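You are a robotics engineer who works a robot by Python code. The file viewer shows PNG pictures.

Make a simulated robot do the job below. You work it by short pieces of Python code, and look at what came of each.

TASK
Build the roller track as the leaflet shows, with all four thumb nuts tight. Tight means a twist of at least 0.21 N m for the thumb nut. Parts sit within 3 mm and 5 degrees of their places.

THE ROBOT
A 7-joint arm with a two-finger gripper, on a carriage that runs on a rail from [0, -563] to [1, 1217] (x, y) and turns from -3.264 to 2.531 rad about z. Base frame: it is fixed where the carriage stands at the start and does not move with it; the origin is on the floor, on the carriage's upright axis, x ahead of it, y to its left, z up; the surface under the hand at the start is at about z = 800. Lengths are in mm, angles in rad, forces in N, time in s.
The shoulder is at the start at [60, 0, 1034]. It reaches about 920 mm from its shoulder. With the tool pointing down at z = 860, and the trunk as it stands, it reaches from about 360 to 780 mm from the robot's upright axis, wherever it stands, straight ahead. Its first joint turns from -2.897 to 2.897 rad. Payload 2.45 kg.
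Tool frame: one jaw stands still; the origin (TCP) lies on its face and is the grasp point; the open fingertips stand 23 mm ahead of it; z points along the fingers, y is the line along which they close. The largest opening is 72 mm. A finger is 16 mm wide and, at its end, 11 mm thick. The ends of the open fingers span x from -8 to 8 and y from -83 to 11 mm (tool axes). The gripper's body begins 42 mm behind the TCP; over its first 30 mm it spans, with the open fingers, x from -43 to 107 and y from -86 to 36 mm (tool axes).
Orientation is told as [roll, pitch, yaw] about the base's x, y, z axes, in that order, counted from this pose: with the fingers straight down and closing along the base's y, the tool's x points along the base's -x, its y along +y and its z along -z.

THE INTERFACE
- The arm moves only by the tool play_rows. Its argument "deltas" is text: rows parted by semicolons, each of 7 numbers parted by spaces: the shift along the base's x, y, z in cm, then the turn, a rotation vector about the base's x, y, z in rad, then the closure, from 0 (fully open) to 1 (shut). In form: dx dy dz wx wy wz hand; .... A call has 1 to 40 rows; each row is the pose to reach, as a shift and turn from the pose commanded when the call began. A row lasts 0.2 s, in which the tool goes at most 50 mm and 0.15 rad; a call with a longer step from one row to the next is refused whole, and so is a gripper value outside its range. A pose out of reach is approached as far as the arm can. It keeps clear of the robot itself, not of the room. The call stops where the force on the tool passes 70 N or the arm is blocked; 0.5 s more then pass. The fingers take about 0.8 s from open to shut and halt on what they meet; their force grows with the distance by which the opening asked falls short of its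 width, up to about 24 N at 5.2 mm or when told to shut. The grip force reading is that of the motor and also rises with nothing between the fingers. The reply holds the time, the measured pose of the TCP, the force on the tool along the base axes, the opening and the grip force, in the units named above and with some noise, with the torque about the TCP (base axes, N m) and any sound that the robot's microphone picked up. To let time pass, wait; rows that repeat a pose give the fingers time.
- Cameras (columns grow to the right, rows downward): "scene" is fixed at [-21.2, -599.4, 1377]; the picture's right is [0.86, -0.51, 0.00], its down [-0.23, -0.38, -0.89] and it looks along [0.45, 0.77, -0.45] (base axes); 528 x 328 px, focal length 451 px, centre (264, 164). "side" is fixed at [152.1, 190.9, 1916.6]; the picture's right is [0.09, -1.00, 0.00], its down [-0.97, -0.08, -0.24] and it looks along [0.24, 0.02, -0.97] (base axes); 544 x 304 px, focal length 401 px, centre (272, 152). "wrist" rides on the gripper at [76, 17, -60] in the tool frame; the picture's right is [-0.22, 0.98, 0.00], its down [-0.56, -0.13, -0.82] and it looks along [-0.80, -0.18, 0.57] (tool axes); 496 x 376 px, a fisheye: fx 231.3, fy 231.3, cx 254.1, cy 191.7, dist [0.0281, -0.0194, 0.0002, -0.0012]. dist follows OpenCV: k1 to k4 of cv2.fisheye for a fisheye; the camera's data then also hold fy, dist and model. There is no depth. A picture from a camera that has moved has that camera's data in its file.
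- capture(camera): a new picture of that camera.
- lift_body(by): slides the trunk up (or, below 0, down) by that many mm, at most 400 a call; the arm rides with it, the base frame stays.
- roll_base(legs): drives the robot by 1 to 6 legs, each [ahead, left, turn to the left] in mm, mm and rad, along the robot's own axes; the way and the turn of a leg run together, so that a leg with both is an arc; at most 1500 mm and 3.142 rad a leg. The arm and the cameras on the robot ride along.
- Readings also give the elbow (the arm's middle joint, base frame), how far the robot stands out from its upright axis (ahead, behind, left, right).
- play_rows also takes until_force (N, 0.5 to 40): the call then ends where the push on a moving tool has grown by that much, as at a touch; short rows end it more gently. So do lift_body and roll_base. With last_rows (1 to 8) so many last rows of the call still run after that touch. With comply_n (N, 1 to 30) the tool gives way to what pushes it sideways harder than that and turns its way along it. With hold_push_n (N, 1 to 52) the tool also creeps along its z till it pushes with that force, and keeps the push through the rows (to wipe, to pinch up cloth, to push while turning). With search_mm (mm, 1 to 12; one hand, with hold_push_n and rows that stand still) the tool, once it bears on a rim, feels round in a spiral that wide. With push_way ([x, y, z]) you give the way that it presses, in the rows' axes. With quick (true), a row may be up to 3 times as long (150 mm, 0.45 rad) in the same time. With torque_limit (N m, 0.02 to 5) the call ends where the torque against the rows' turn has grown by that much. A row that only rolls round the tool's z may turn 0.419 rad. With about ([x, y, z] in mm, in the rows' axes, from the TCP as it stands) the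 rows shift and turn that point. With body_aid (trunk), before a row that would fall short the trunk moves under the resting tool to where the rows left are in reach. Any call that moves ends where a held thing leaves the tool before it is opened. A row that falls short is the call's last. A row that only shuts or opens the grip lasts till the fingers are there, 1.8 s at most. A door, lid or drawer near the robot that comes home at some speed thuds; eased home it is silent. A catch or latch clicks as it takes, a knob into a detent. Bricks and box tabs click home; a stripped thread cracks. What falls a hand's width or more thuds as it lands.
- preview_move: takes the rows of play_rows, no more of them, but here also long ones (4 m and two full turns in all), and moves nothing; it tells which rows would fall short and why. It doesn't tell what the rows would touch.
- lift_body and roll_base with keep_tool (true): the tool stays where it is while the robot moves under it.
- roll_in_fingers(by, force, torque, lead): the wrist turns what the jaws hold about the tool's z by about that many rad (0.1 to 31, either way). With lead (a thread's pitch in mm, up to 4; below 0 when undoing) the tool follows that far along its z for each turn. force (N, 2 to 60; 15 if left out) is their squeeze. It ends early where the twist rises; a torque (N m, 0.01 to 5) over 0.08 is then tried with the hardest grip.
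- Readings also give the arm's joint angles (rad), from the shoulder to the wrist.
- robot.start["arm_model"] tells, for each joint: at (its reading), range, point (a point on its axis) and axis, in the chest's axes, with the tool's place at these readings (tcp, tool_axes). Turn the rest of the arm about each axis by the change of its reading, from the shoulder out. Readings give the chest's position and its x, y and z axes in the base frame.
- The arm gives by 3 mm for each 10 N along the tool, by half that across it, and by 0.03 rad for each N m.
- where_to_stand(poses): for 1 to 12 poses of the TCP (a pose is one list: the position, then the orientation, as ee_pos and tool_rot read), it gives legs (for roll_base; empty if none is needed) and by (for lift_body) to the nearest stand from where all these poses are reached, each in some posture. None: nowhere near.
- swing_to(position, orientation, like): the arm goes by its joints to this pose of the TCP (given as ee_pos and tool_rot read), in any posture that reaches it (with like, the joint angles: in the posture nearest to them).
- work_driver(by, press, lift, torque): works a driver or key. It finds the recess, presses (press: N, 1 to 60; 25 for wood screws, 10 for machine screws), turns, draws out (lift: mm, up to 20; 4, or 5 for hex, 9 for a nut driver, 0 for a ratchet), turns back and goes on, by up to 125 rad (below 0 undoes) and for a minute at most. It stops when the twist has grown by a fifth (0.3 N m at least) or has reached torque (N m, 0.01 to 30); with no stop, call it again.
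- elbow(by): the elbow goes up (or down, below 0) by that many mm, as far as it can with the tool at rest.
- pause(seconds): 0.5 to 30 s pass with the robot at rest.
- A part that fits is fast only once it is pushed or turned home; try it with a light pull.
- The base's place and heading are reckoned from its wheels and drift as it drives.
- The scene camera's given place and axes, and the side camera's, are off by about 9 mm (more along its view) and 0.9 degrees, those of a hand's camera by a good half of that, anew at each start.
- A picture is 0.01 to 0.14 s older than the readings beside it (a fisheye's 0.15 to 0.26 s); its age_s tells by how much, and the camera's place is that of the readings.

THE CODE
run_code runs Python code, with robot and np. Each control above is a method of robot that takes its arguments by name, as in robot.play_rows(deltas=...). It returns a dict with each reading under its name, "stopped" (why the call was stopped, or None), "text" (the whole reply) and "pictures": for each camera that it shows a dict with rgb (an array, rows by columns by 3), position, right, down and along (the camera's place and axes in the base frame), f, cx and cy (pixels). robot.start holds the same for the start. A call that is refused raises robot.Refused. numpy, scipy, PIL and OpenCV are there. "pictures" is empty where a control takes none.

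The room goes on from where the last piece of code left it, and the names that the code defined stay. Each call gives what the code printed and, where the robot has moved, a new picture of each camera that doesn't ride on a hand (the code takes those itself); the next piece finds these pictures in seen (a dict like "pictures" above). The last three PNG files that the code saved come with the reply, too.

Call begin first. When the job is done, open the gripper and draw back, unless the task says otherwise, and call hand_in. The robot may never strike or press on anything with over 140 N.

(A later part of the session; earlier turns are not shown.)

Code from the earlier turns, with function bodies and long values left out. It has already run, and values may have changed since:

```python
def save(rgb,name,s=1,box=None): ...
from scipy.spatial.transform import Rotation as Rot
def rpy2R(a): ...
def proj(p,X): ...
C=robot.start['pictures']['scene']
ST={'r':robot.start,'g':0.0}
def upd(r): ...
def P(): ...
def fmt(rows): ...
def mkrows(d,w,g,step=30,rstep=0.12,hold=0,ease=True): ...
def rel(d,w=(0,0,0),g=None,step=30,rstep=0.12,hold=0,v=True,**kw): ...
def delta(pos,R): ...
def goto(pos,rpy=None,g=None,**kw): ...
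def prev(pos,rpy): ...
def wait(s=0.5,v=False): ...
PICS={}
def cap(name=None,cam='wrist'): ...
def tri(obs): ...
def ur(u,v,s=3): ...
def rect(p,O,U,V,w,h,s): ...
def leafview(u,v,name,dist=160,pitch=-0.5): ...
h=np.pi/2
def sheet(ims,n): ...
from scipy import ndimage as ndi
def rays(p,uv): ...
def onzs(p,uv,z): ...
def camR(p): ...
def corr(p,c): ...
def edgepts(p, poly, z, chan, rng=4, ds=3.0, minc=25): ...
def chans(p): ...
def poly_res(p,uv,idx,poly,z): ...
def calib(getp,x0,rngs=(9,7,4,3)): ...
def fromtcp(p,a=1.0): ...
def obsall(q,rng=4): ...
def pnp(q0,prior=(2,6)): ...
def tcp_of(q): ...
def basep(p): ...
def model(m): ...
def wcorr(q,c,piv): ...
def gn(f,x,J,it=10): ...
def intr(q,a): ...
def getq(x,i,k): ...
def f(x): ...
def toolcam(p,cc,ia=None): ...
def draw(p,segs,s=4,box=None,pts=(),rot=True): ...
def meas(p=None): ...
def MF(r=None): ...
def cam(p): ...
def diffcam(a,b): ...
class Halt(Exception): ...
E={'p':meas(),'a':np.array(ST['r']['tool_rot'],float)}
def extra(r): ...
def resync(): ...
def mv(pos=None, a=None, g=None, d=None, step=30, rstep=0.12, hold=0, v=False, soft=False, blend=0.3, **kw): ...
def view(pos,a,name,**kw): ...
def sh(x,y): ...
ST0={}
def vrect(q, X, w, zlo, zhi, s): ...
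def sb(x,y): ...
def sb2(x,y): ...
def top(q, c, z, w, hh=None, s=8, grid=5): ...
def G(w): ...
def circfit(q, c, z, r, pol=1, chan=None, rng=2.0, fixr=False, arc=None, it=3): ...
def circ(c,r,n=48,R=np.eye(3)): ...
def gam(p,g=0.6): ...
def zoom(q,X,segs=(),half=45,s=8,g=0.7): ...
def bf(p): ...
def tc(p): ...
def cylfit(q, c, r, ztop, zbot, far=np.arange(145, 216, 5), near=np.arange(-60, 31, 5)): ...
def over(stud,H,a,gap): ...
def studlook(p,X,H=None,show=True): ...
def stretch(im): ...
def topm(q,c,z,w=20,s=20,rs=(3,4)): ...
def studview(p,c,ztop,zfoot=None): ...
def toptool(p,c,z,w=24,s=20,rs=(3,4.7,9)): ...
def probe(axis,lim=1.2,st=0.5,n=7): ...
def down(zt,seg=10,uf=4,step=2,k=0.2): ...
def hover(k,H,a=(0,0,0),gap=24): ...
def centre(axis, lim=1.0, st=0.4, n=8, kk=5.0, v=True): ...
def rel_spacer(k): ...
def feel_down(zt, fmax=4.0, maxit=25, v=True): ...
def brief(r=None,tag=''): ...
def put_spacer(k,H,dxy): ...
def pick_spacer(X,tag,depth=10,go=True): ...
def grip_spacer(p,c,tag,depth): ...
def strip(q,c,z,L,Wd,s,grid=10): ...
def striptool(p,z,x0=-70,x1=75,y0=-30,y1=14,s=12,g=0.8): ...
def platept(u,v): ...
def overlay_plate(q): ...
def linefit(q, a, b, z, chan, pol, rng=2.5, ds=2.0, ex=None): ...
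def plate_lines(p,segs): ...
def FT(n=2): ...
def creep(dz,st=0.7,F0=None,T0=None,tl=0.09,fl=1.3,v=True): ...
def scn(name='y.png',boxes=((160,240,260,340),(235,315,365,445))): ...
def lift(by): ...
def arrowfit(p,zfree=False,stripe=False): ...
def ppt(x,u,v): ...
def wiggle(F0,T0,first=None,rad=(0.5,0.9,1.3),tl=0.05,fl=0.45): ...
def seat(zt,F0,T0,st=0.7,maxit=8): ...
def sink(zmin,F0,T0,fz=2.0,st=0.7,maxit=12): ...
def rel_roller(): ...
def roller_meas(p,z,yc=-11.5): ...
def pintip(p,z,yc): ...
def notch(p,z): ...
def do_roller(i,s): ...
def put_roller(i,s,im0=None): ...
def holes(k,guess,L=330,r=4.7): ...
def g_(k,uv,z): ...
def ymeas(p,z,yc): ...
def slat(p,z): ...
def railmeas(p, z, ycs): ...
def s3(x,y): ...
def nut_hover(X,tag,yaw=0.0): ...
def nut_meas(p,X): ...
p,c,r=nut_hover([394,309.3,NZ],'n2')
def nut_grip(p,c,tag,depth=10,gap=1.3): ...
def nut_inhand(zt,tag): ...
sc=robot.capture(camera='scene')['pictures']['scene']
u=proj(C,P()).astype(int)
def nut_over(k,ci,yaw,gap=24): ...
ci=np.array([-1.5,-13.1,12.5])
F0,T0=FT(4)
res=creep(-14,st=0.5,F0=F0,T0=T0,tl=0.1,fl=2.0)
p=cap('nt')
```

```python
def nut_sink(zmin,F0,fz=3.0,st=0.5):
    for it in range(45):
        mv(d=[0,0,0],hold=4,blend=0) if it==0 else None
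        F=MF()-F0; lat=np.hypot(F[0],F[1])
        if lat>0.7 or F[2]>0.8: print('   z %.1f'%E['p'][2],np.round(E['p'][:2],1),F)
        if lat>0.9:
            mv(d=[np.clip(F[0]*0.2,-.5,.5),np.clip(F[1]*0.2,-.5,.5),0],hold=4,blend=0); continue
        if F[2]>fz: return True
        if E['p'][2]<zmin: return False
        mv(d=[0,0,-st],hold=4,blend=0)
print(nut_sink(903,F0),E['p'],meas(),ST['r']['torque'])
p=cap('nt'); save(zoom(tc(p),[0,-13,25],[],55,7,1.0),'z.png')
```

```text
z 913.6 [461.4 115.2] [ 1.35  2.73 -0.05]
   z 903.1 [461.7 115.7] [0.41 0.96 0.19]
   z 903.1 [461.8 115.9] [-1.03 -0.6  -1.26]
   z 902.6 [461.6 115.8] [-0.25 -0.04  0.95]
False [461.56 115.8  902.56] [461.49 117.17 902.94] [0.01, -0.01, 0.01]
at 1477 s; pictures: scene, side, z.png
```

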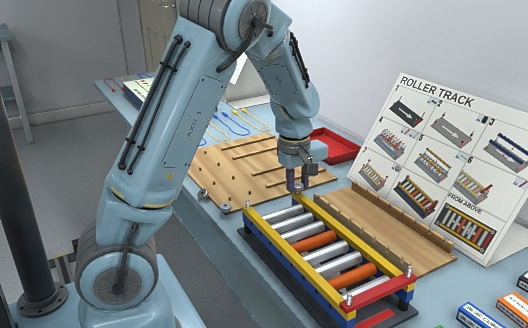

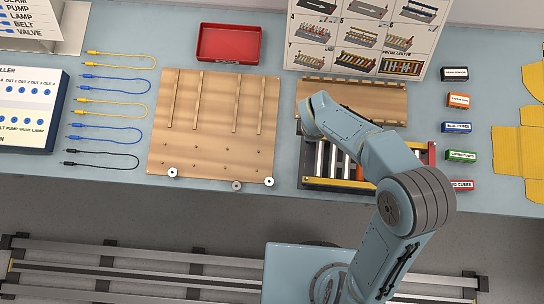

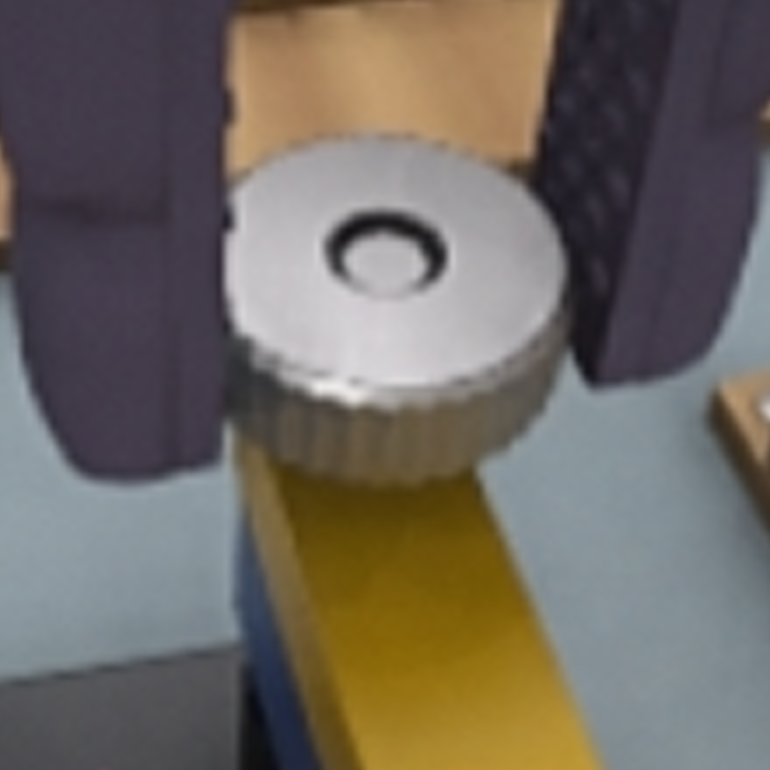

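```python
p=cap('pre'); save(p['rgb'],'w.png',2)
s=robot.capture(camera='scene')['pictures']['scene']; PICS['scene_pre']=s; save(s['rgb'],'s.png',2)
s2=robot.capture(camera='side')['pictures']['side']; PICS['side_pre']=s2; save(s2['rgb'],'s2.png',2)
```

```text
at 1477 s; pictures: w.png, s.png, s2.png
```

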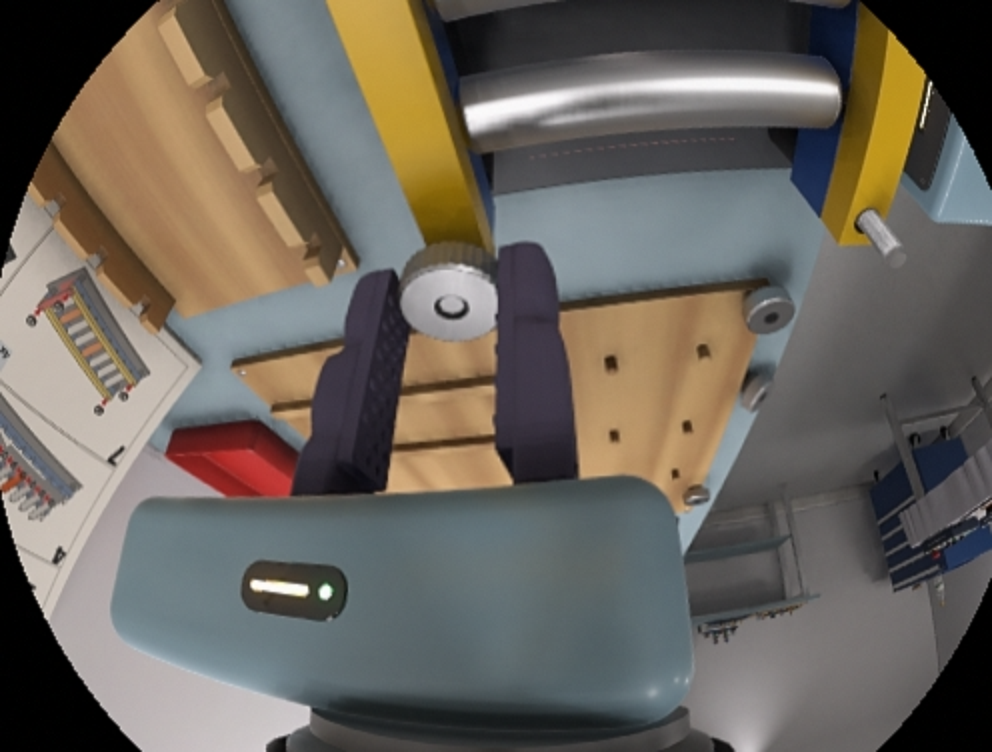

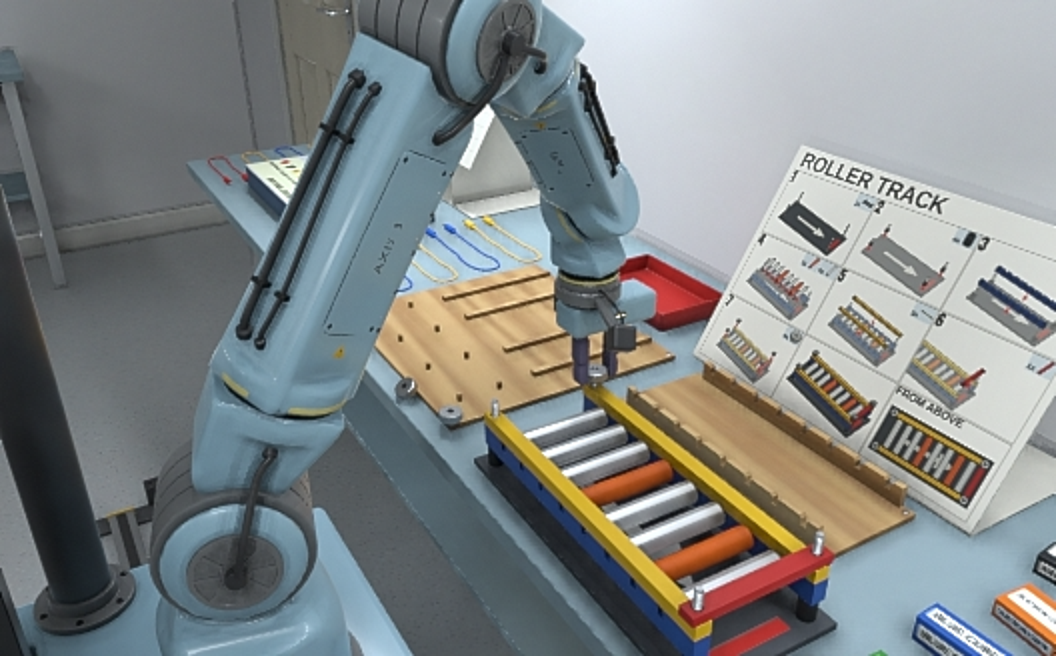

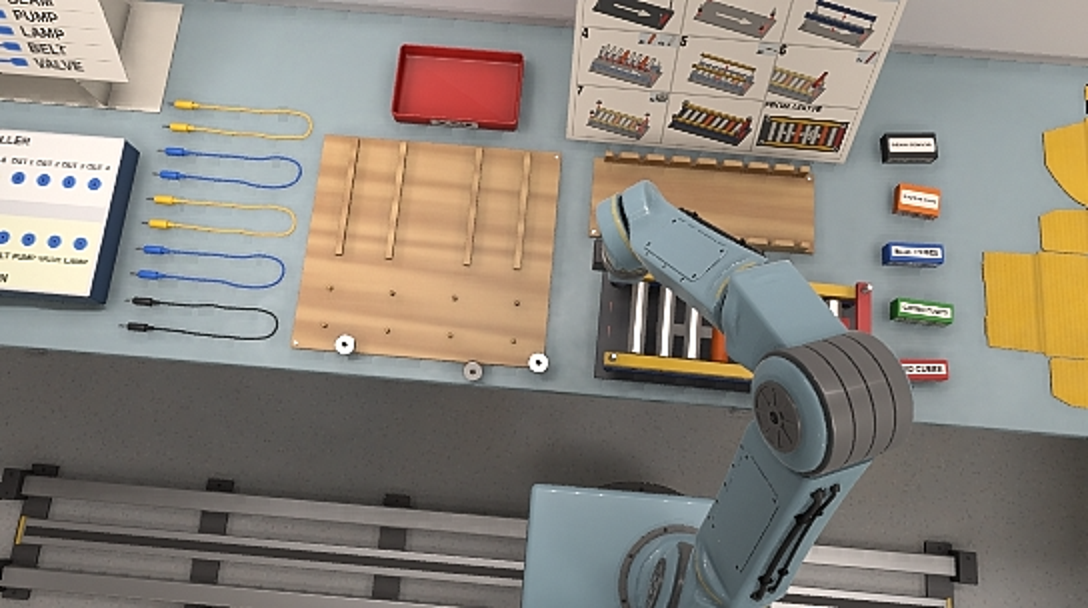

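```python
def turn(dy,ctool,st=0.12,g=None,hold=0,**kw):
    g=ST['g'] if g is None else g
    n=int(np.ceil(abs(dy)/st)); ab=rpy2R(E['a'])@np.array([ctool[0],ctool[1],0.])
    rows=[[0,0,0,0,0,dy*(i+1)/n,g] for i in range(n)]; rows+=[rows[-1]]*hold
    r=upd(robot.play_rows(deltas=fmt(rows),about=[float(x) for x in ab],**kw))
    E['a']=E['a']+[0,0,dy]; resync(); brief(r); return r
F0,T0=FT(2); print(F0,T0)
r=mv(d=[0,0,0],hold=6,hold_push_n=4); print(r['text'])
r=turn(-0.8,[-1.2,-13.1],hold_push_n=4,hold=2); print(r['text'])
p=cap('t1'); save(zoom(tc(p),np.array([-1.2,-13.1,18]),[],55,7,1.0),'pk.png')
```

```text
[ 0.38 -0.02  0.48] [-0.01  0.02  0.01]
 t 1480.0 pos [461.3, 115.8, 902.8] est [461.5 117.2 902.8] rot [-0.002, -0.003, 1.576] F [-0.3, -0.34, 2.84] T [-0.02, 0.01, -0.02] w 26.8 gf 24.2 
time_s: 1480.0
ee_pos: [461.3, 115.8, 902.8]
tool_rot: [-0.002, -0.003, 1.576]
force: [0.7, -0.4, 2.8]
mean force: [-0.3, -0.34, 2.84]
torque: [-0.02, 0.01, -0.02]
gripper_width: 26.8
grip_force: 24.2
joint angles: [0.236, 0.415, 0.649, 2.07, -0.592, 0.892, -1.175]
elbow: [250.6, -21.6, 1294.8]
joints allow a turn about the tool's z of: [6.283, -2.269]
trunk travel left (down, up): [-417.0, 173.0]
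robot x, y, heading: [-1.8, -0.7, 0.001]
stands out: [540.0, 228.0, 1427.0, 773.0]
chest position: [-0.9, 0.0, 934.1]
chest axes: [[1.0, 0.0, 0.0001], [0.0, 1.0, 0.0], [-0.0001, 0.0, 1.0]]
 t 1482.0 pos [464.5, 126.3, 903.3] est [464.4 126.5 902.9] rot [-0.002, -0.006, 0.77] F [0.69, 1.55, 3.31] T [0.01, 0.07, 0.05] w 26.8 gf 24.1 
time_s: 1482.0
ee_pos: [464.5, 126.3, 903.3]
tool_rot: [-0.002, -0.006, 0.77]
force: [0.8, 1.1, 5.8]
mean force: [0.69, 1.55, 3.31]
torque: [0.01, 0.07, 0.05]
gripper_width: 26.8
grip_force: 24.1
joint angles: [0.059, 0.389, 0.45, 2.053, -0.475, 0.866, -0.452]
elbow: [246.6, 3.6, 1294.3]
joints allow a turn about the tool's z of: [5.934, -2.967]
trunk travel left (down, up): [-417.0, 173.0]
robot x, y, heading: [-1.8, -0.7, 0.001]
stands out: [535.0, 228.0, 1427.0, 773.0]
chest position: [-1.0, 0.0, 934.2]
chest axes: [[1.0, 0.0, 0.0003], [0.0, 1.0, 0.0], [-0.0003, 0.0, 1.0]]
at 1482 s; pictures: scene, side, pk.png
```

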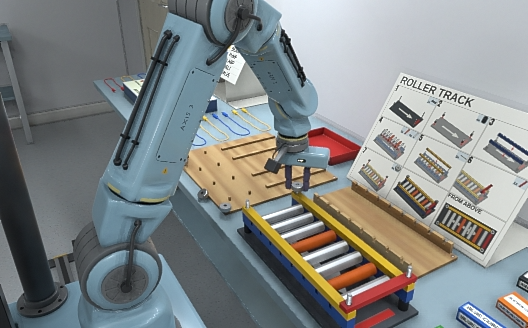

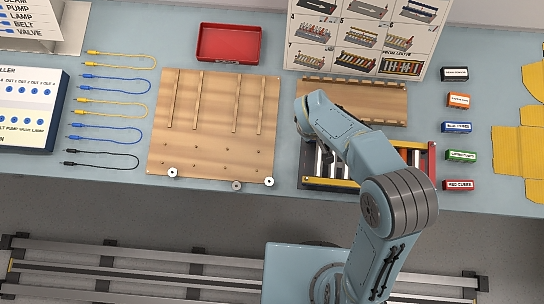

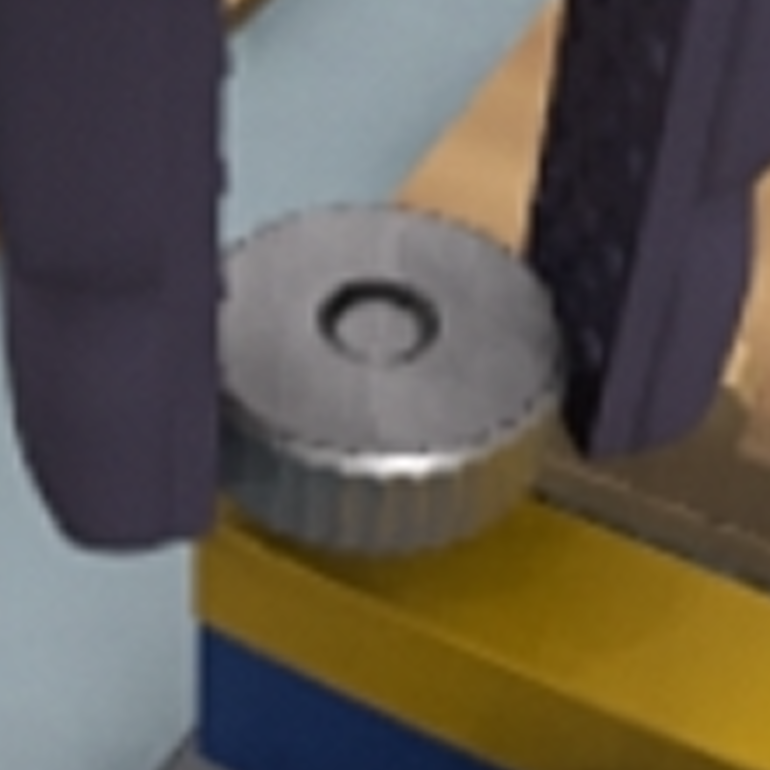

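```python
r=mv(d=[0,0,0.6],hold=2,blend=0,v=True)
r=upd(robot.roll_in_fingers(by=3.2,force=15,torque=0.28,lead=1.25)); print(r['text'])
resync(); print(E)
p=cap('t2'); save(zoom(tc(p),np.array([-1.2,-15,18]),[],55,7,1.0),'pk.png')
```

```text
t 1482.7 pos [464.5, 126.3, 903.3] est [464.4 126.5 903.5] rot [-0.003, -0.005, 0.77] F [1.77, 2.61, 2.92] T [0.03, 0.04, 0.06] w 26.8 gf 24.1 
time_s: 1490.6
ee_pos: [472.7, 102.0, 899.8]
tool_rot: [0.0, 0.003, -2.429]
force: [1.5, -2.3, 1.4]
mean force: [3.53, -0.81, 2.33]
torque: [-0.01, -0.06, -0.03]
gripper_width: 40.8
grip_force: 0.0
joint angles: [-0.618, 0.401, -0.471, 2.054, 0.044, 0.862, 2.182]
elbow: [223.1, 98.0, 1295.9]
trunk travel left (down, up): [-417.0, 173.0]
robot x, y, heading: [-1.8, -0.7, 0.001]
stands out: [571.0, 228.0, 1427.0, 773.0]
chest position: [-1.2, -0.4, 934.3]
chest axes: [[1.0, 0.0, -0.0001], [0.0, 1.0, 0.0001], [0.0001, -0.0001, 1.0]]
fingers rolled: 3.194
strokes: 2
{'p': array([471.09, 102.25, 899.14]), 'a': array([0.  , 0.  , 3.85])}
at 1491 s; pictures: scene, side, pk.png
```

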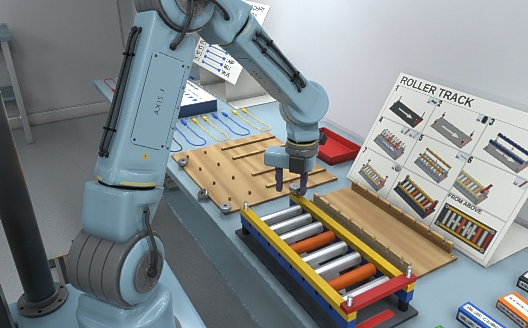

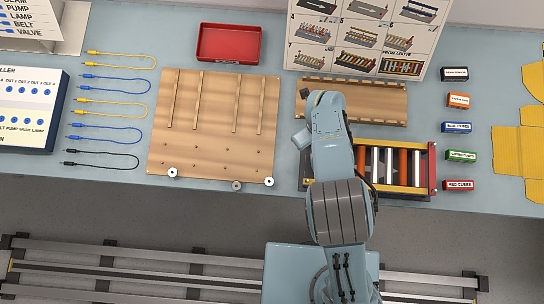

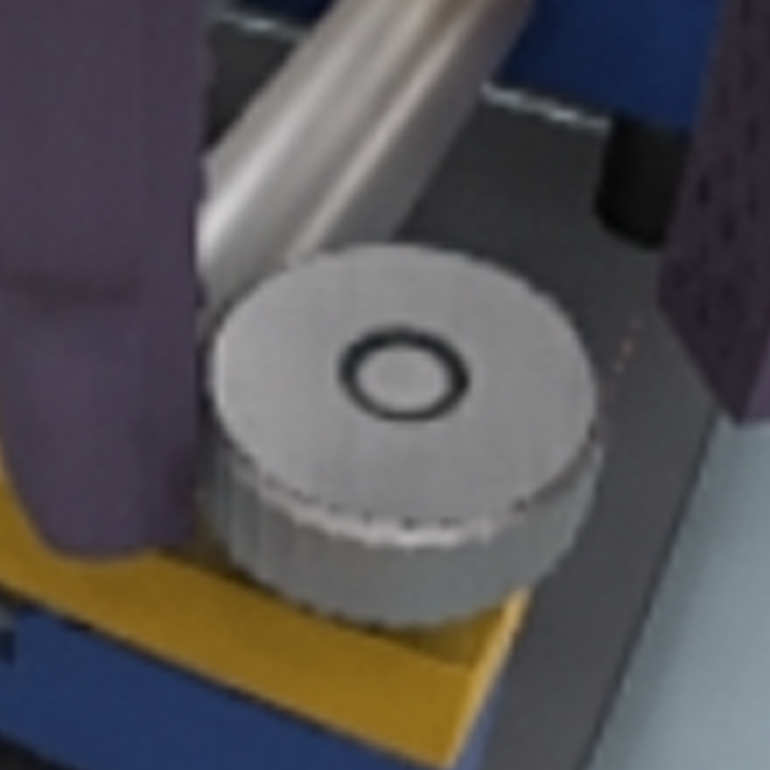

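```python
s=robot.capture(camera='scene')['pictures']['scene']; s2=robot.capture(camera='side')['pictures']['side']
a=PICS['scene_pre']['rgb'][170:328,225:430]; b=s['rgb'][170:328,225:430]
save(np.hstack([a,b]),'s.png',4)
a=PICS['side_pre']['rgb'][105:205,285:450]; b=s2['rgb'][105:205,285:450]
save(np.hstack([a,b]),'s2.png',5)
p=cap('t2'); save(p['rgb'],'w.png',2)
print(circfit(tc(p),[1,-16],12.5,4.3,rng=2))
print(bf(p)); print(FT(2))
```

```text
(array([  2.02, -15.21,  12.5 ]), np.float64(3.0460202596077086), 0.199691835720059)
(array([471.09, 102.2 , 899.16]), array([[ 0.76,  0.65,  0.  ],
       [ 0.65, -0.76,  0.  ],
       [ 0.  , -0.  , -1.  ]]))
(array([ 1.92, -1.99,  1.22]), array([-0.01, -0.04, -0.04]))
at 1492 s; pictures: scene, side, s.png, s2.png, w.png
```

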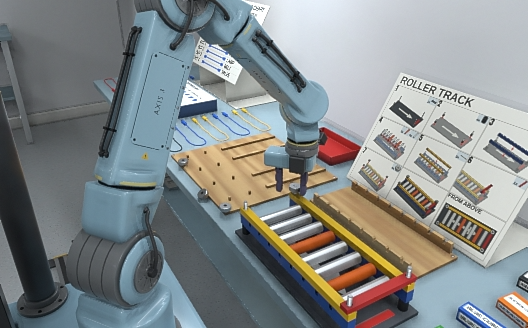

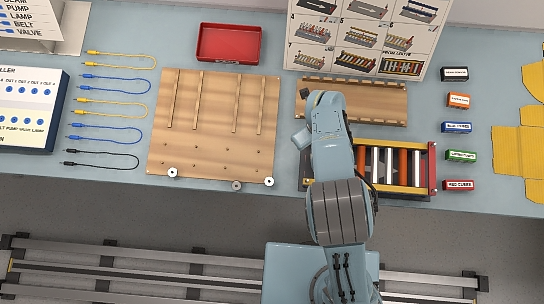

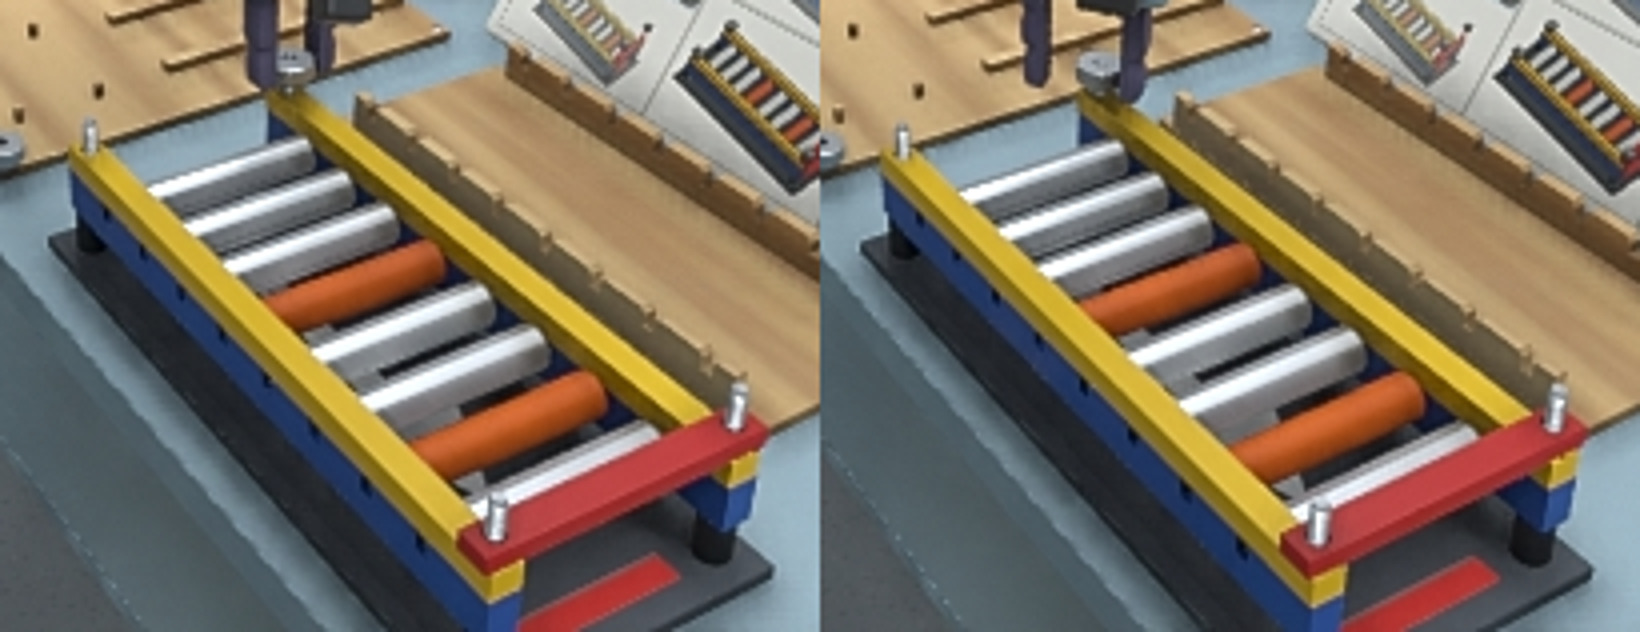

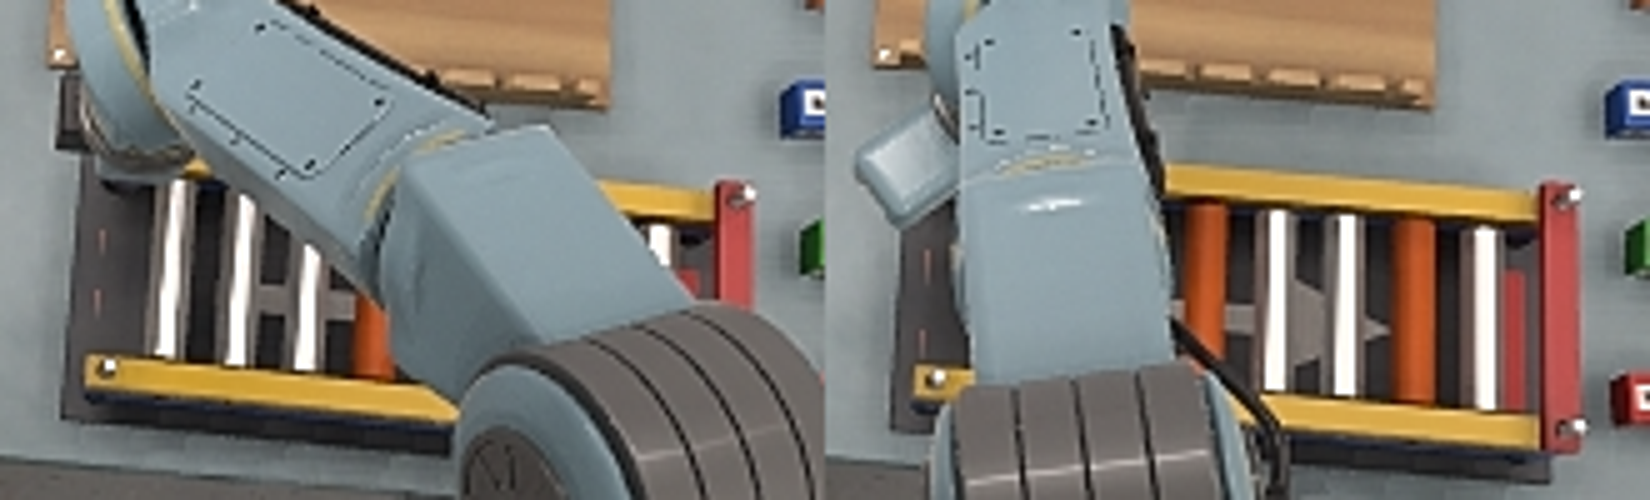

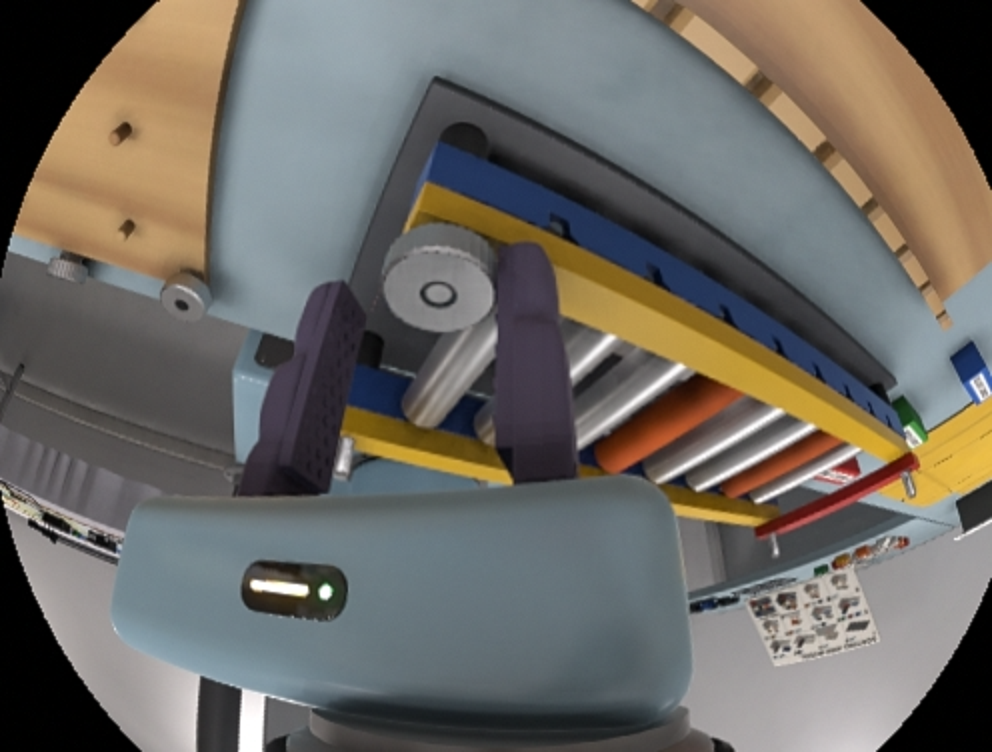

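```python
E['a']=np.array([0,0,-2.43]); ST['g']=G(41)
R=rpy2R(E['a']); r=mv(d=R@np.array([0,4,0])+[0,0,1],hold=3,blend=0,v=True); print(FT(2))
p=cap('t3'); q=cam(p)
t,Rr=bf(p); X=t+Rr@np.array([2,-18,11]); print(X)
for z in (887,888,889,890):
    c,r_,e=circfit(q,X,z,3.0,rng=1.5); c2,r2,e2=circfit(q,c,z,12.8,pol=-1,rng=1.5); c3,r3,e3=circfit(q,c,z,4.25,pol=1,rng=0.8); print(z,c,r_,e,'|',c2,r2,e2,'|',c3,r3,e3)
save(zoom(q,c-[0,0,5],[],55,7,1.0),'pk.png')
```

```text
t 1492.5 pos [474.9, 100.0, 898.6] est [473.7  99.2 900.1] rot [-0.002, 0.003, -2.427] F [-0.04, 0.06, -0.04] T [-0.01, 0.02, 0.01] w 40.8 gf 0.0 
(array([-0.03, -0.08, -0.11]), array([0.02, 0.01, 0.01]))
[463.59 115.01 887.36]
887 [463.39 115.63 887.  ] 1.1285279803159647 0.16227590675226666 | [466.63 116.74 887.  ] 13.314805795432173 0.11126864951552662 | [465.3  116.31 887.  ] 3.203045146324462 0.29780590245616967
888 [464.4  115.82 888.  ] 1.1557195366433342 0.18144823067142557 | [467.59 116.97 888.  ] 13.151303562253664 0.10815097188615841 | [466.5  116.21 888.  ] 3.145445488604992 0.22377330265279904
889 [462.32 115.62 889.  ] 4.261994255341241 0.21328577954841332 | [461.7 117.5 889. ] 13.446184429271593 0.458368577894273 | [462.32 115.61 889.  ] 4.252749914936194 0.21024130955292808
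890 [463.37 115.87 890.  ] 4.202407892371081 0.20879609535897048 | [462.66 117.38 890.  ] 12.86340478246954 0.5544993190729901 | [463.36 115.87 890.  ] 4.201444496336681 0.20683073329762536
at 1494 s; pictures: scene, side, pk.png
```

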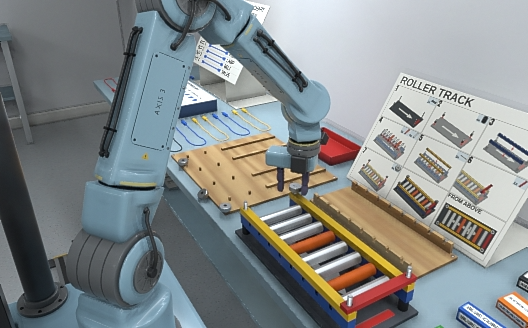

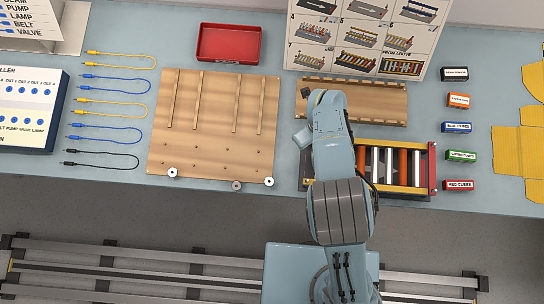

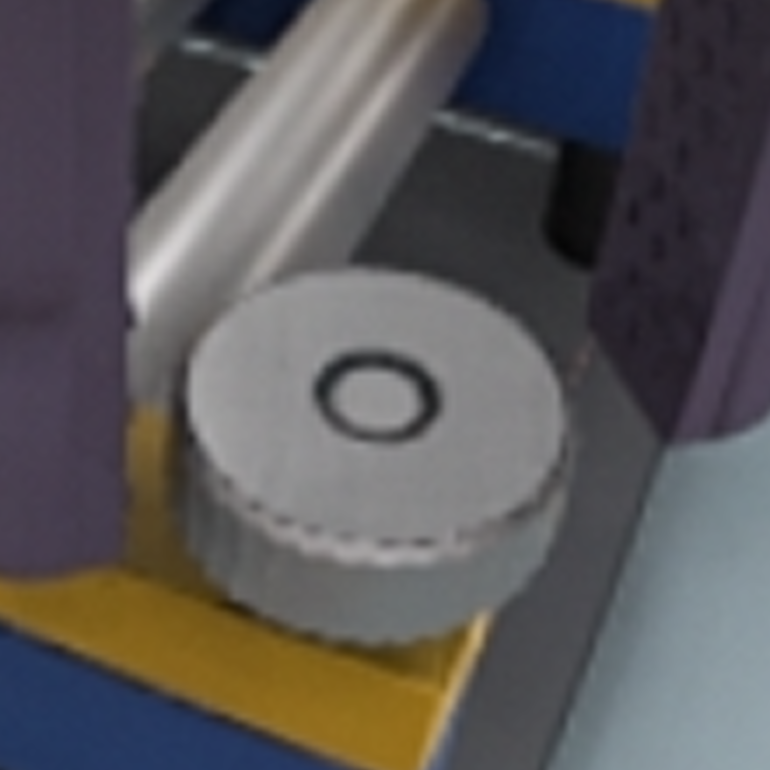

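```python
def nfit(p,X,show=True,name='pk.png'):
    q=cam(p); t,R=bf(p); z=X[2]
    im=rect(q,[X[0]+6,X[1]+6,z],[0,-1,0],[-1,0,0],12,12,4)
    # ring template: dark between r=3.1 and 4.2
    im=rect(q,[X[0]+10,X[1]+10,z],[0,-1,0],[-1,0,0],20,20,4).astype(float).mean(2)
    yy,xx=np.mgrid[-24:25,-24:25]/4.; rr=np.hypot(yy,xx); dc=(q['position'][:2]-np.array(X[:2])); dc/=np.linalg.norm(dc)
    near=((-yy)*dc[0]+(-xx)*dc[1])>-1.5
    k1=((rr>3.3)&(rr<4.1)&near).astype(float); k2=((rr>4.6)&(rr<5.6)&near).astype(float); k=k1/k1.sum()-k2/k2.sum()
    sm=ndi.correlate(im,k,mode='nearest'); sm[:20]=sm[-20:]=0; sm[:,:20]=sm[:,-20:]=0; i,j=np.unravel_index(np.argmin(sm),sm.shape)
    X1=np.array([X[0]+10-i/4,X[1]+10-j/4,z]); a0=np.degrees(np.arctan2(dc[1],dc[0]))
    c,r,e=circfit(q,X1,z,4.25,rng=0.7,fixr=True,arc=a0+np.arange(-105,106,7.5))
    ct=R.T@(c-t)
    if show: save(zoom(q,c-[0,0,5],[(circ(c,4.25),(0,255,0)),(circ(c,12.8),(0,255,0)),(circ(c-[0,0,10],14),(255,0,0))],55,7,1.0),name)
    return c,ct,e
def around(c,yaw,cy,z=None,st=0.14,g=None):
    # open hand goes round the nut axis c to the yaw, nut at tool (0,cy)
    g=ST['g'] if g is None else g; ST['g']=g
    p0=E['p'].copy(); y0=E['a'][2]; a0=E['a'].copy(); z=p0[2] if z is None else z
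    c0=rpy2R(a0).T@(np.r_[c[:2],p0[2]]-p0); n=max(2,int(np.ceil(abs(yaw-y0)/st))); rows=[]; Ra=rpy2R(a0)
    for i in range(1,n+1):
        s=i/n; s2=min(1,s*n/2); a=a0+(np.array([0,0,yaw])-a0)*s; ct=c0+(np.array([0,cy,0])-c0)*s2
        pos=np.r_[c[:2],p0[2]+(z-p0[2])*s2]-rpy2R(a)@np.r_[ct[:2],0]
        rows.append(list(pos-p0)+list(Rot.from_matrix(rpy2R(a)@Ra.T).as_rotvec())+[g])
    rows+=[rows[-1]]*2
    r=upd(robot.play_rows(deltas=fmt(rows))); E['p']=pos; E['a']=np.array([0,0,yaw]); brief(r)
    if r['stopped'] or np.linalg.norm(P()-pos)>5: raise Halt('around')
    return r
NC=np.array([462.3,115.6,889.0]); print(nfit(p,NC))
resync(); print(E)
around(NC,-0.5,-19,z=900.5,g=G(38))
wait(0.5); p=cap(); print(nfit(p,NC),bf(p)[0])
```

```text
(array([469.16, 110.17, 889.  ]), array([  3.04, -10.69,   9.35]), 0.22918322090802734)
{'p': array([473.89, 100.09, 898.27]), 'a': array([-0.  ,  0.  , -2.43])}
 t 1497.2 pos [472.1, 132.1, 901.2] est [471.4 132.3 900.5] rot [-0.001, -0.001, -0.501] F [0.18, -0.07, -0.04] T [-0.01, -0.03, -0.03] w 38.6 gf 0.1 
(array([464.06, 112.71, 889.  ]), array([ -2.96, -20.4 ,  12.08]), 0.4101121076312213) [471.3  132.04 901.04]
at 1498 s; pictures: scene, side, pk.png
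```

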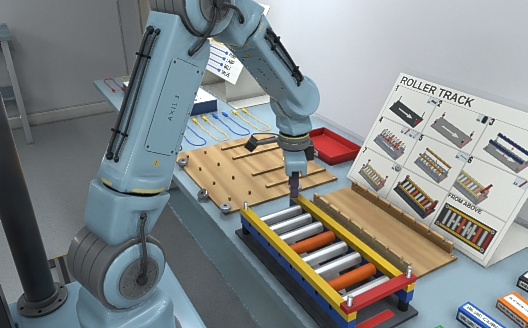

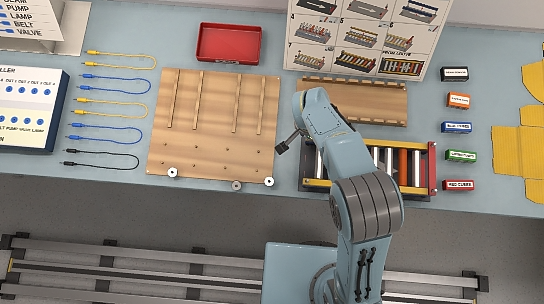

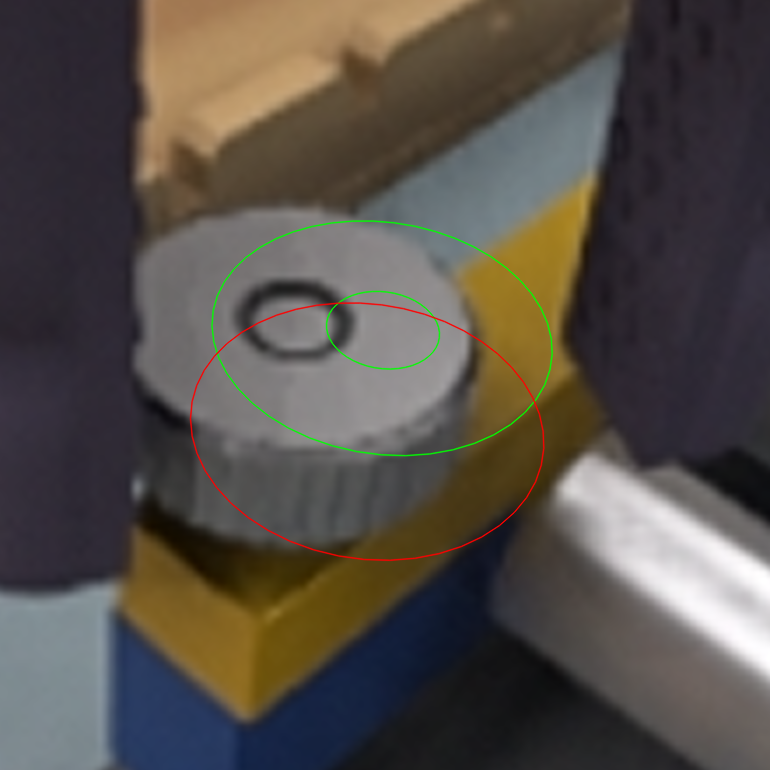

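```python
def nfit(p,X,show=True,name='pk.png',W=9):
    q=cam(p); t,R=bf(p); z=X[2]; m=W+6
    im=rect(q,[X[0]+m,X[1]+m,z],[0,-1,0],[-1,0,0],2*m,2*m,4).astype(float).mean(2)
    yy,xx=np.mgrid[-24:25,-24:25]/4.; rr=np.hypot(yy,xx); dc=(q['position'][:2]-np.array(X[:2])); dc/=np.linalg.norm(dc)
    k1=((rr>3.3)&(rr<4.1)).astype(float); k2=((rr>4.6)&(rr<5.6)).astype(float); k3=(rr<2.6).astype(float)
    k=k1/k1.sum()-0.7*k2/k2.sum()-0.3*k3/k3.sum()
    sm=ndi.correlate(np.log(im+10),k,mode='nearest'); sm[:24]=sm[-24:]=0; sm[:,:24]=sm[:,-24:]=0; i,j=np.unravel_index(np.argmin(sm),sm.shape)
    X1=np.array([X[0]+m-i/4,X[1]+m-j/4,z]); a0=np.degrees(np.arctan2(dc[1],dc[0]))
    c,r,e=circfit(q,X1,z,4.25,rng=0.7,fixr=True,arc=a0+np.arange(-110,111,7.5))
    ct=R.T@(c-t)
    img=zoom(q,c-[0,0,5],[(circ(c,4.25),(0,255,0)),(circ(c,12.8),(0,255,0)),(circ(c-[0,0,10],14),(255,0,0))],55,6,1.0)
    if show: save(img,name)
    nfit.img=np.asarray(img)
    return c,ct,round(e,2),round(float(sm.min()),2)
PICS['t4']=p
ims=[]
for k in ('t2','t3','t4'):
    print(k,nfit(PICS[k],[468,117.5,889.3],show=False)); ims.append(nfit.img)
save(np.hstack(ims),'pk.png')
s=robot.capture(camera='scene')['pictures']['scene']
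a=PICS['scene_pre']['rgb'][170:328,225:430]; b=s['rgb'][170:328,225:430]
save(np.hstack([a,b]),'s.png',4)
```

```text
t2 (array([467.2, 116.6, 889.3]), array([  6.43, -13.44,   9.89]), 0.13, -0.8)
t3 (array([469.32, 117.37, 889.3 ]), array([  7.88, -16.04,   9.07]), 0.07, -0.8)
t4 (array([468.8 , 117.38, 889.3 ]), array([ -4.86, -14.03,  11.77]), 0.08, -0.74)
at 1498 s; pictures: pk.png, s.png
```

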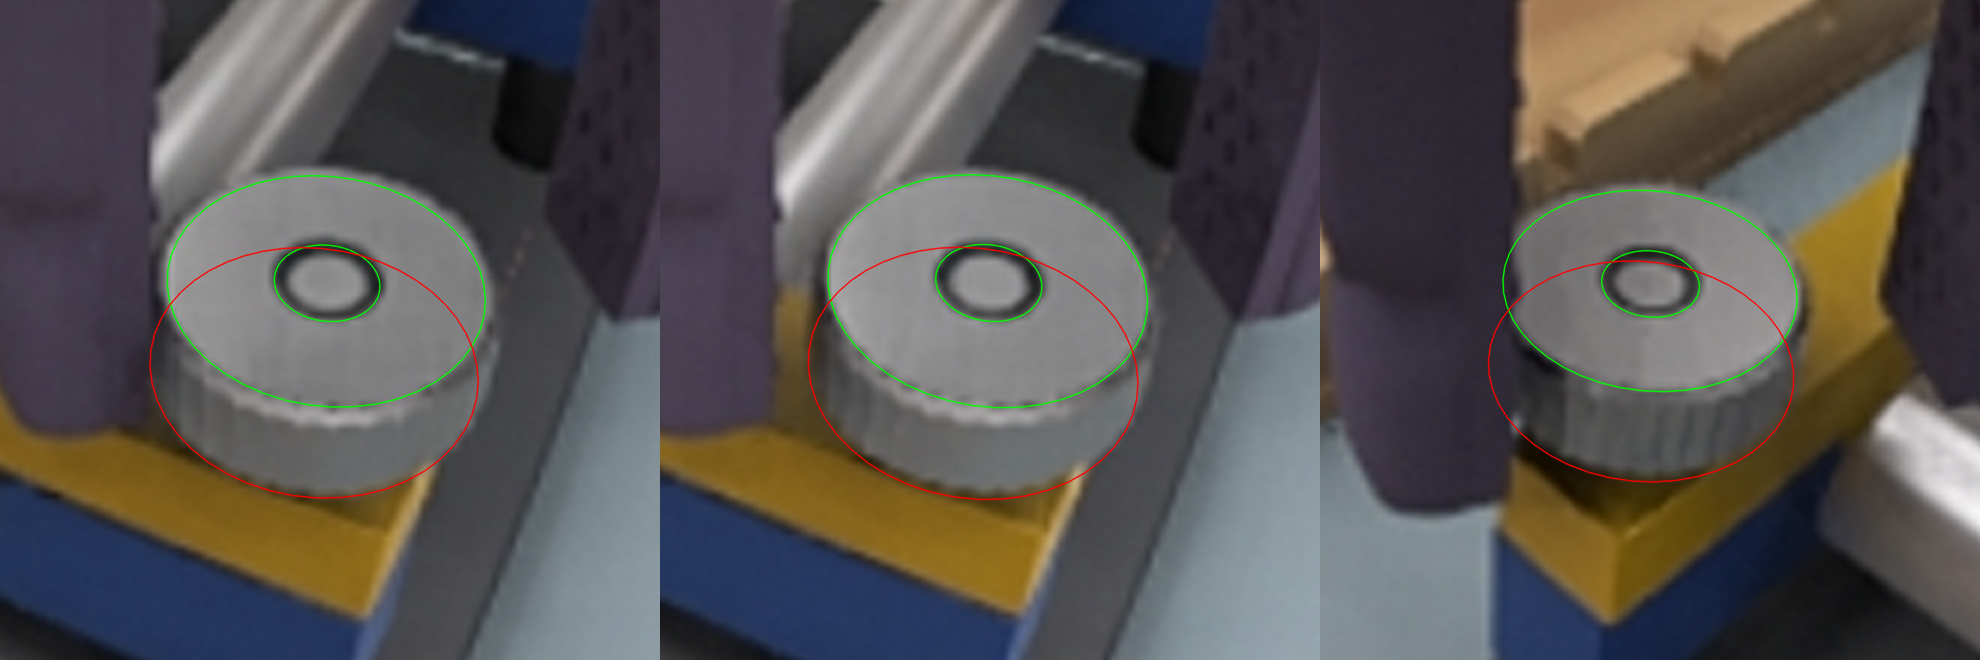

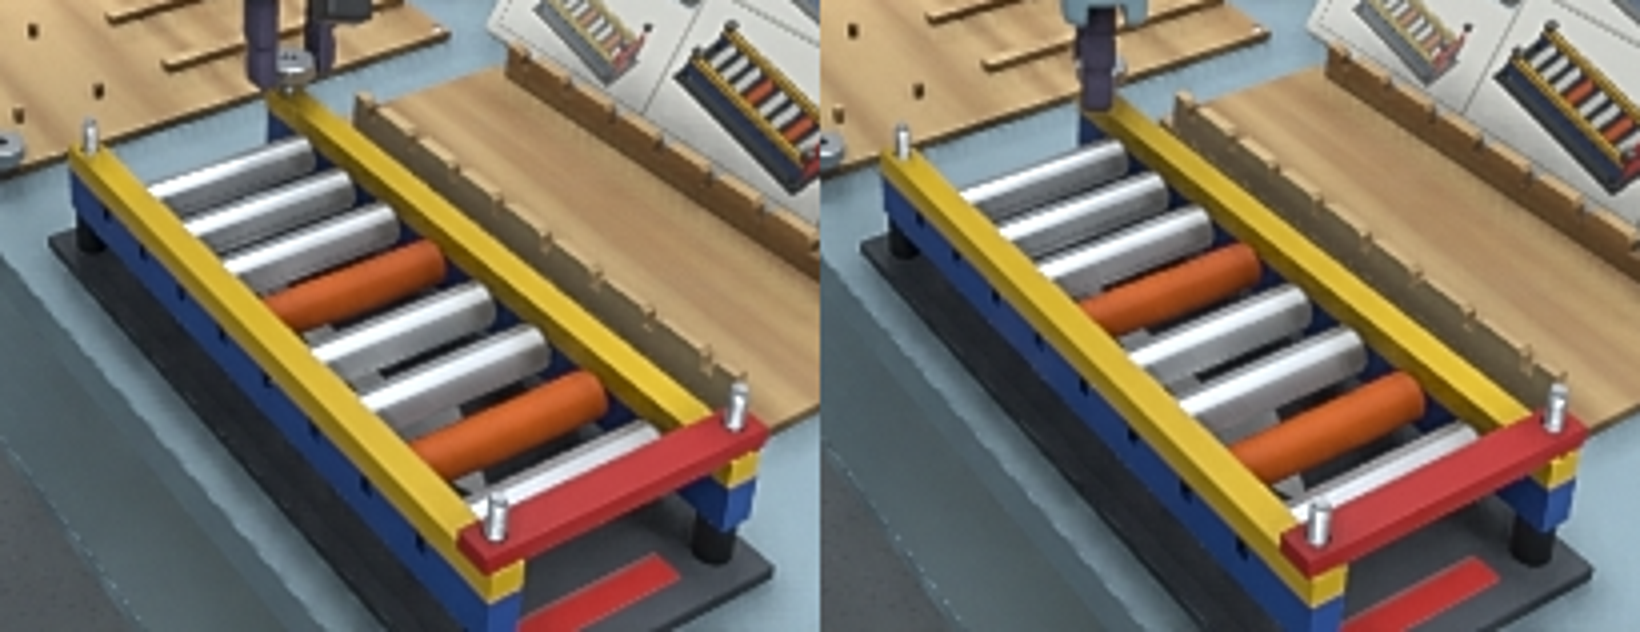

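```python
NC=np.array([469.0,117.4,889.3])
R=rpy2R(E['a']); mv(d=R@np.array([-4.5,4,0]),hold=2,blend=0)
around(NC,1.7,-18.5,z=900.5,g=G(38))
def regrip(NC,cy=-13.7):
    wait(0.5); p=cap(); c,ct,e,sc=nfit(p,NC); print('nut',c,ct,e,sc)
    assert e<0.3 and sc<-0.3 and np.linalg.norm(c-NC)<4
    R=rpy2R(E['a']); mv(d=R@np.array([ct[0],ct[1]-cy,0]),hold=3,blend=0,step=3)
    wait(0.5); p=cap(); c,ct,e,sc=nfit(p,c); print('nut',c,ct,e,sc,MF())
    mv(g=1,hold=5,blend=0,v=True); wait(0.5); p=cap(); c,ct,e,sc=nfit(p,c); print('gripped',c,ct,e,sc,MF())
    return c,ct
c,ct=regrip(NC)
```

```text
t 1502.0 pos [451.7, 115.5, 901.1] est [450.7 115.  900.5] rot [-0.001, 0.002, 1.697] F [0.52, 0.16, -0.13] T [-0.02, 0.0, -0.02] w 38.6 gf 0.0 
nut [468.84 118.12 889.3 ] [  0.13 -18.01  11.26] 0.08 -0.96
nut [468.73 117.83 889.3 ] [ -0.14 -13.95  11.46] 0.04 -1.01 [-0.05 -0.33  0.16]
 t 1505.9 pos [455.9, 114.9, 901.0] est [455.  115.4 900.5] rot [-0.001, 0.002, 1.694] F [1.88, 0.21, 0.15] T [-0.04, -0.01, 0.03] w 26.9 gf 23.6 
gripped [468.6  117.46 889.3 ] [ -0.05 -13.17  11.33] 0.06 -0.98 [2.41 0.17 0.63]
at 1506 s; pictures: scene, side, pk.png
```

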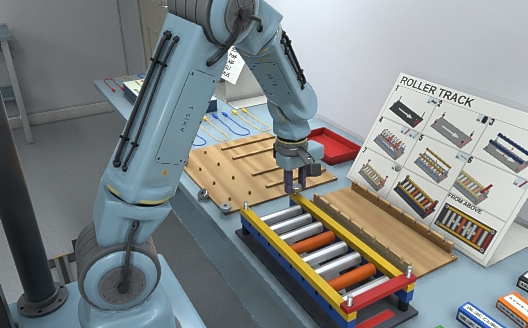

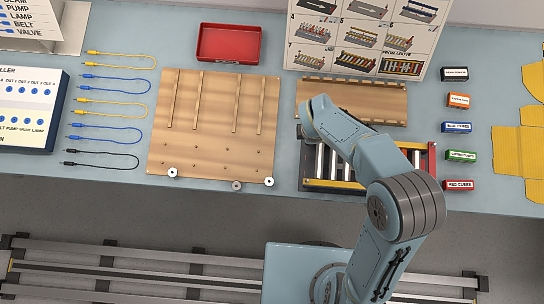

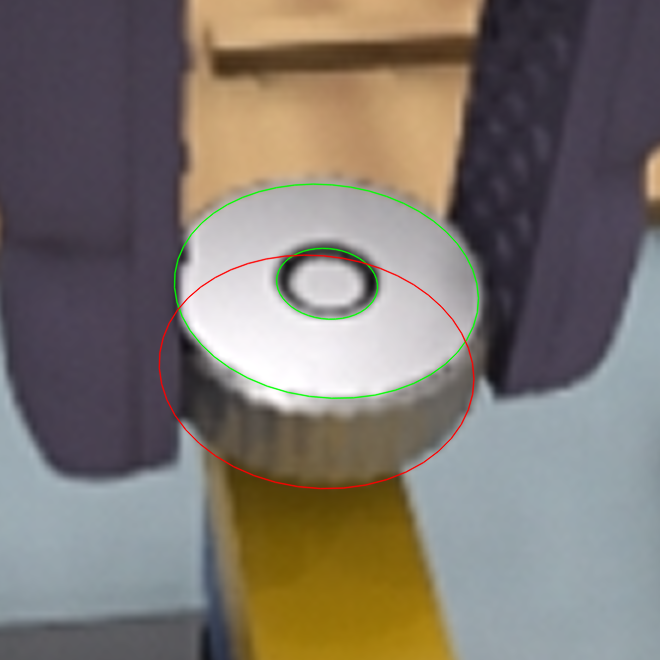

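```python
def tnut(ct,F=None,T=None):
    # twist about the nut's axis (z up: positive resists clockwise turning)
    if F is None: F=MF(); T=np.array(ST['r']['torque'])
    r=rpy2R(E['a'])@np.array([ct[0],ct[1],0])*1e-3
    return T[2]-(r[0]*F[1]-r[1]*F[0])
def piece(dy,ct,sh=(0,0,0),st=0.12,tl=0.15,hold=3):
    n=int(np.ceil(abs(dy)/st-1e-6)); a0=E['a'].copy(); ab=rpy2R(a0)@np.array([ct[0],ct[1],0.]); c0=E['p']+ab; sh=np.array(sh,float)
    rows=[list(sh*min(1,(i+1)/min(n,2)))+[0,0,dy*(i+1)/n,1] for i in range(n)]; rows+=[rows[-1]]*hold
    kw={} if tl is None else dict(torque_limit=tl)
    r=upd(robot.play_rows(deltas=fmt(rows),about=[float(x) for x in ab],**kw))
    E['a']=a0+[0,0,dy]; E['p']=c0+sh-rpy2R(E['a'])@np.array([ct[0],ct[1],0.])
    if r['stopped']:
        print('   STOP',r['stopped'],extra(r)); resync()
    return r
def stroke(ct,yend,pitch=1.25,ch=0.6,tl=0.15):
    while E['a'][2]>yend+0.02:
        dy=max(-ch,yend-E['a'][2]); F=MF(); 
        sh=np.array([np.clip(F[0]*0.15,-.6,.6),np.clip(F[1]*0.15,-.6,.6),np.clip(F[2]*0.25,-.6,.6)+dy*pitch/2/np.pi])
        r=piece(dy,ct,sh,tl=tl); tw=tnut(ct)
        print('  yaw %.2f'%r['tool_rot'][2],'z %.1f'%P()[2],MF(),r['torque'],'twist %.3f'%tw,'w',r['gripper_width'])
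        if r['stopped'] or tw>0.12: return True
    return False
done=stroke(ct,-2.0)
wait(0.5); p=cap(); print(done,nfit(p,[469,117.4,888.6]))
```

```text
yaw 1.09 z 900.8 [ 1.75 -2.21 -0.28] [-0.04, -0.06, 0.02] twist 0.036 w 26.9
  yaw 0.50 z 900.4 [-1.52  1.47 -0.23] [-0.03, 0.02, -0.05] twist -0.042 w 26.9
  yaw -0.10 z 901.0 [ 0.2   1.68 -0.24] [0.02, 0.01, -0.03] twist -0.030 w 26.9
  yaw -0.70 z 899.9 [ 2.16 -1.38  0.26] [-0.01, 0.0, 0.06] twist 0.027 w 26.9
  yaw -1.30 z 900.8 [-1.89 -2.02 -0.09] [0.02, -0.02, 0.01] twist -0.009 w 26.9
  yaw -1.91 z 899.2 [-3.02  1.1   0.07] [0.05, 0.01, -0.02] twist -0.019 w 26.5
  yaw -2.00 z 899.8 [-0.5  -0.23 -0.3 ] [0.0, 0.0, -0.03] twist -0.035 w 26.5
False (array([467.66, 116.3 , 888.6 ]), array([ -0.14, -13.01,  11.08]), 0.07, -0.99)
at 1518 s; pictures: scene, side, pk.png
```

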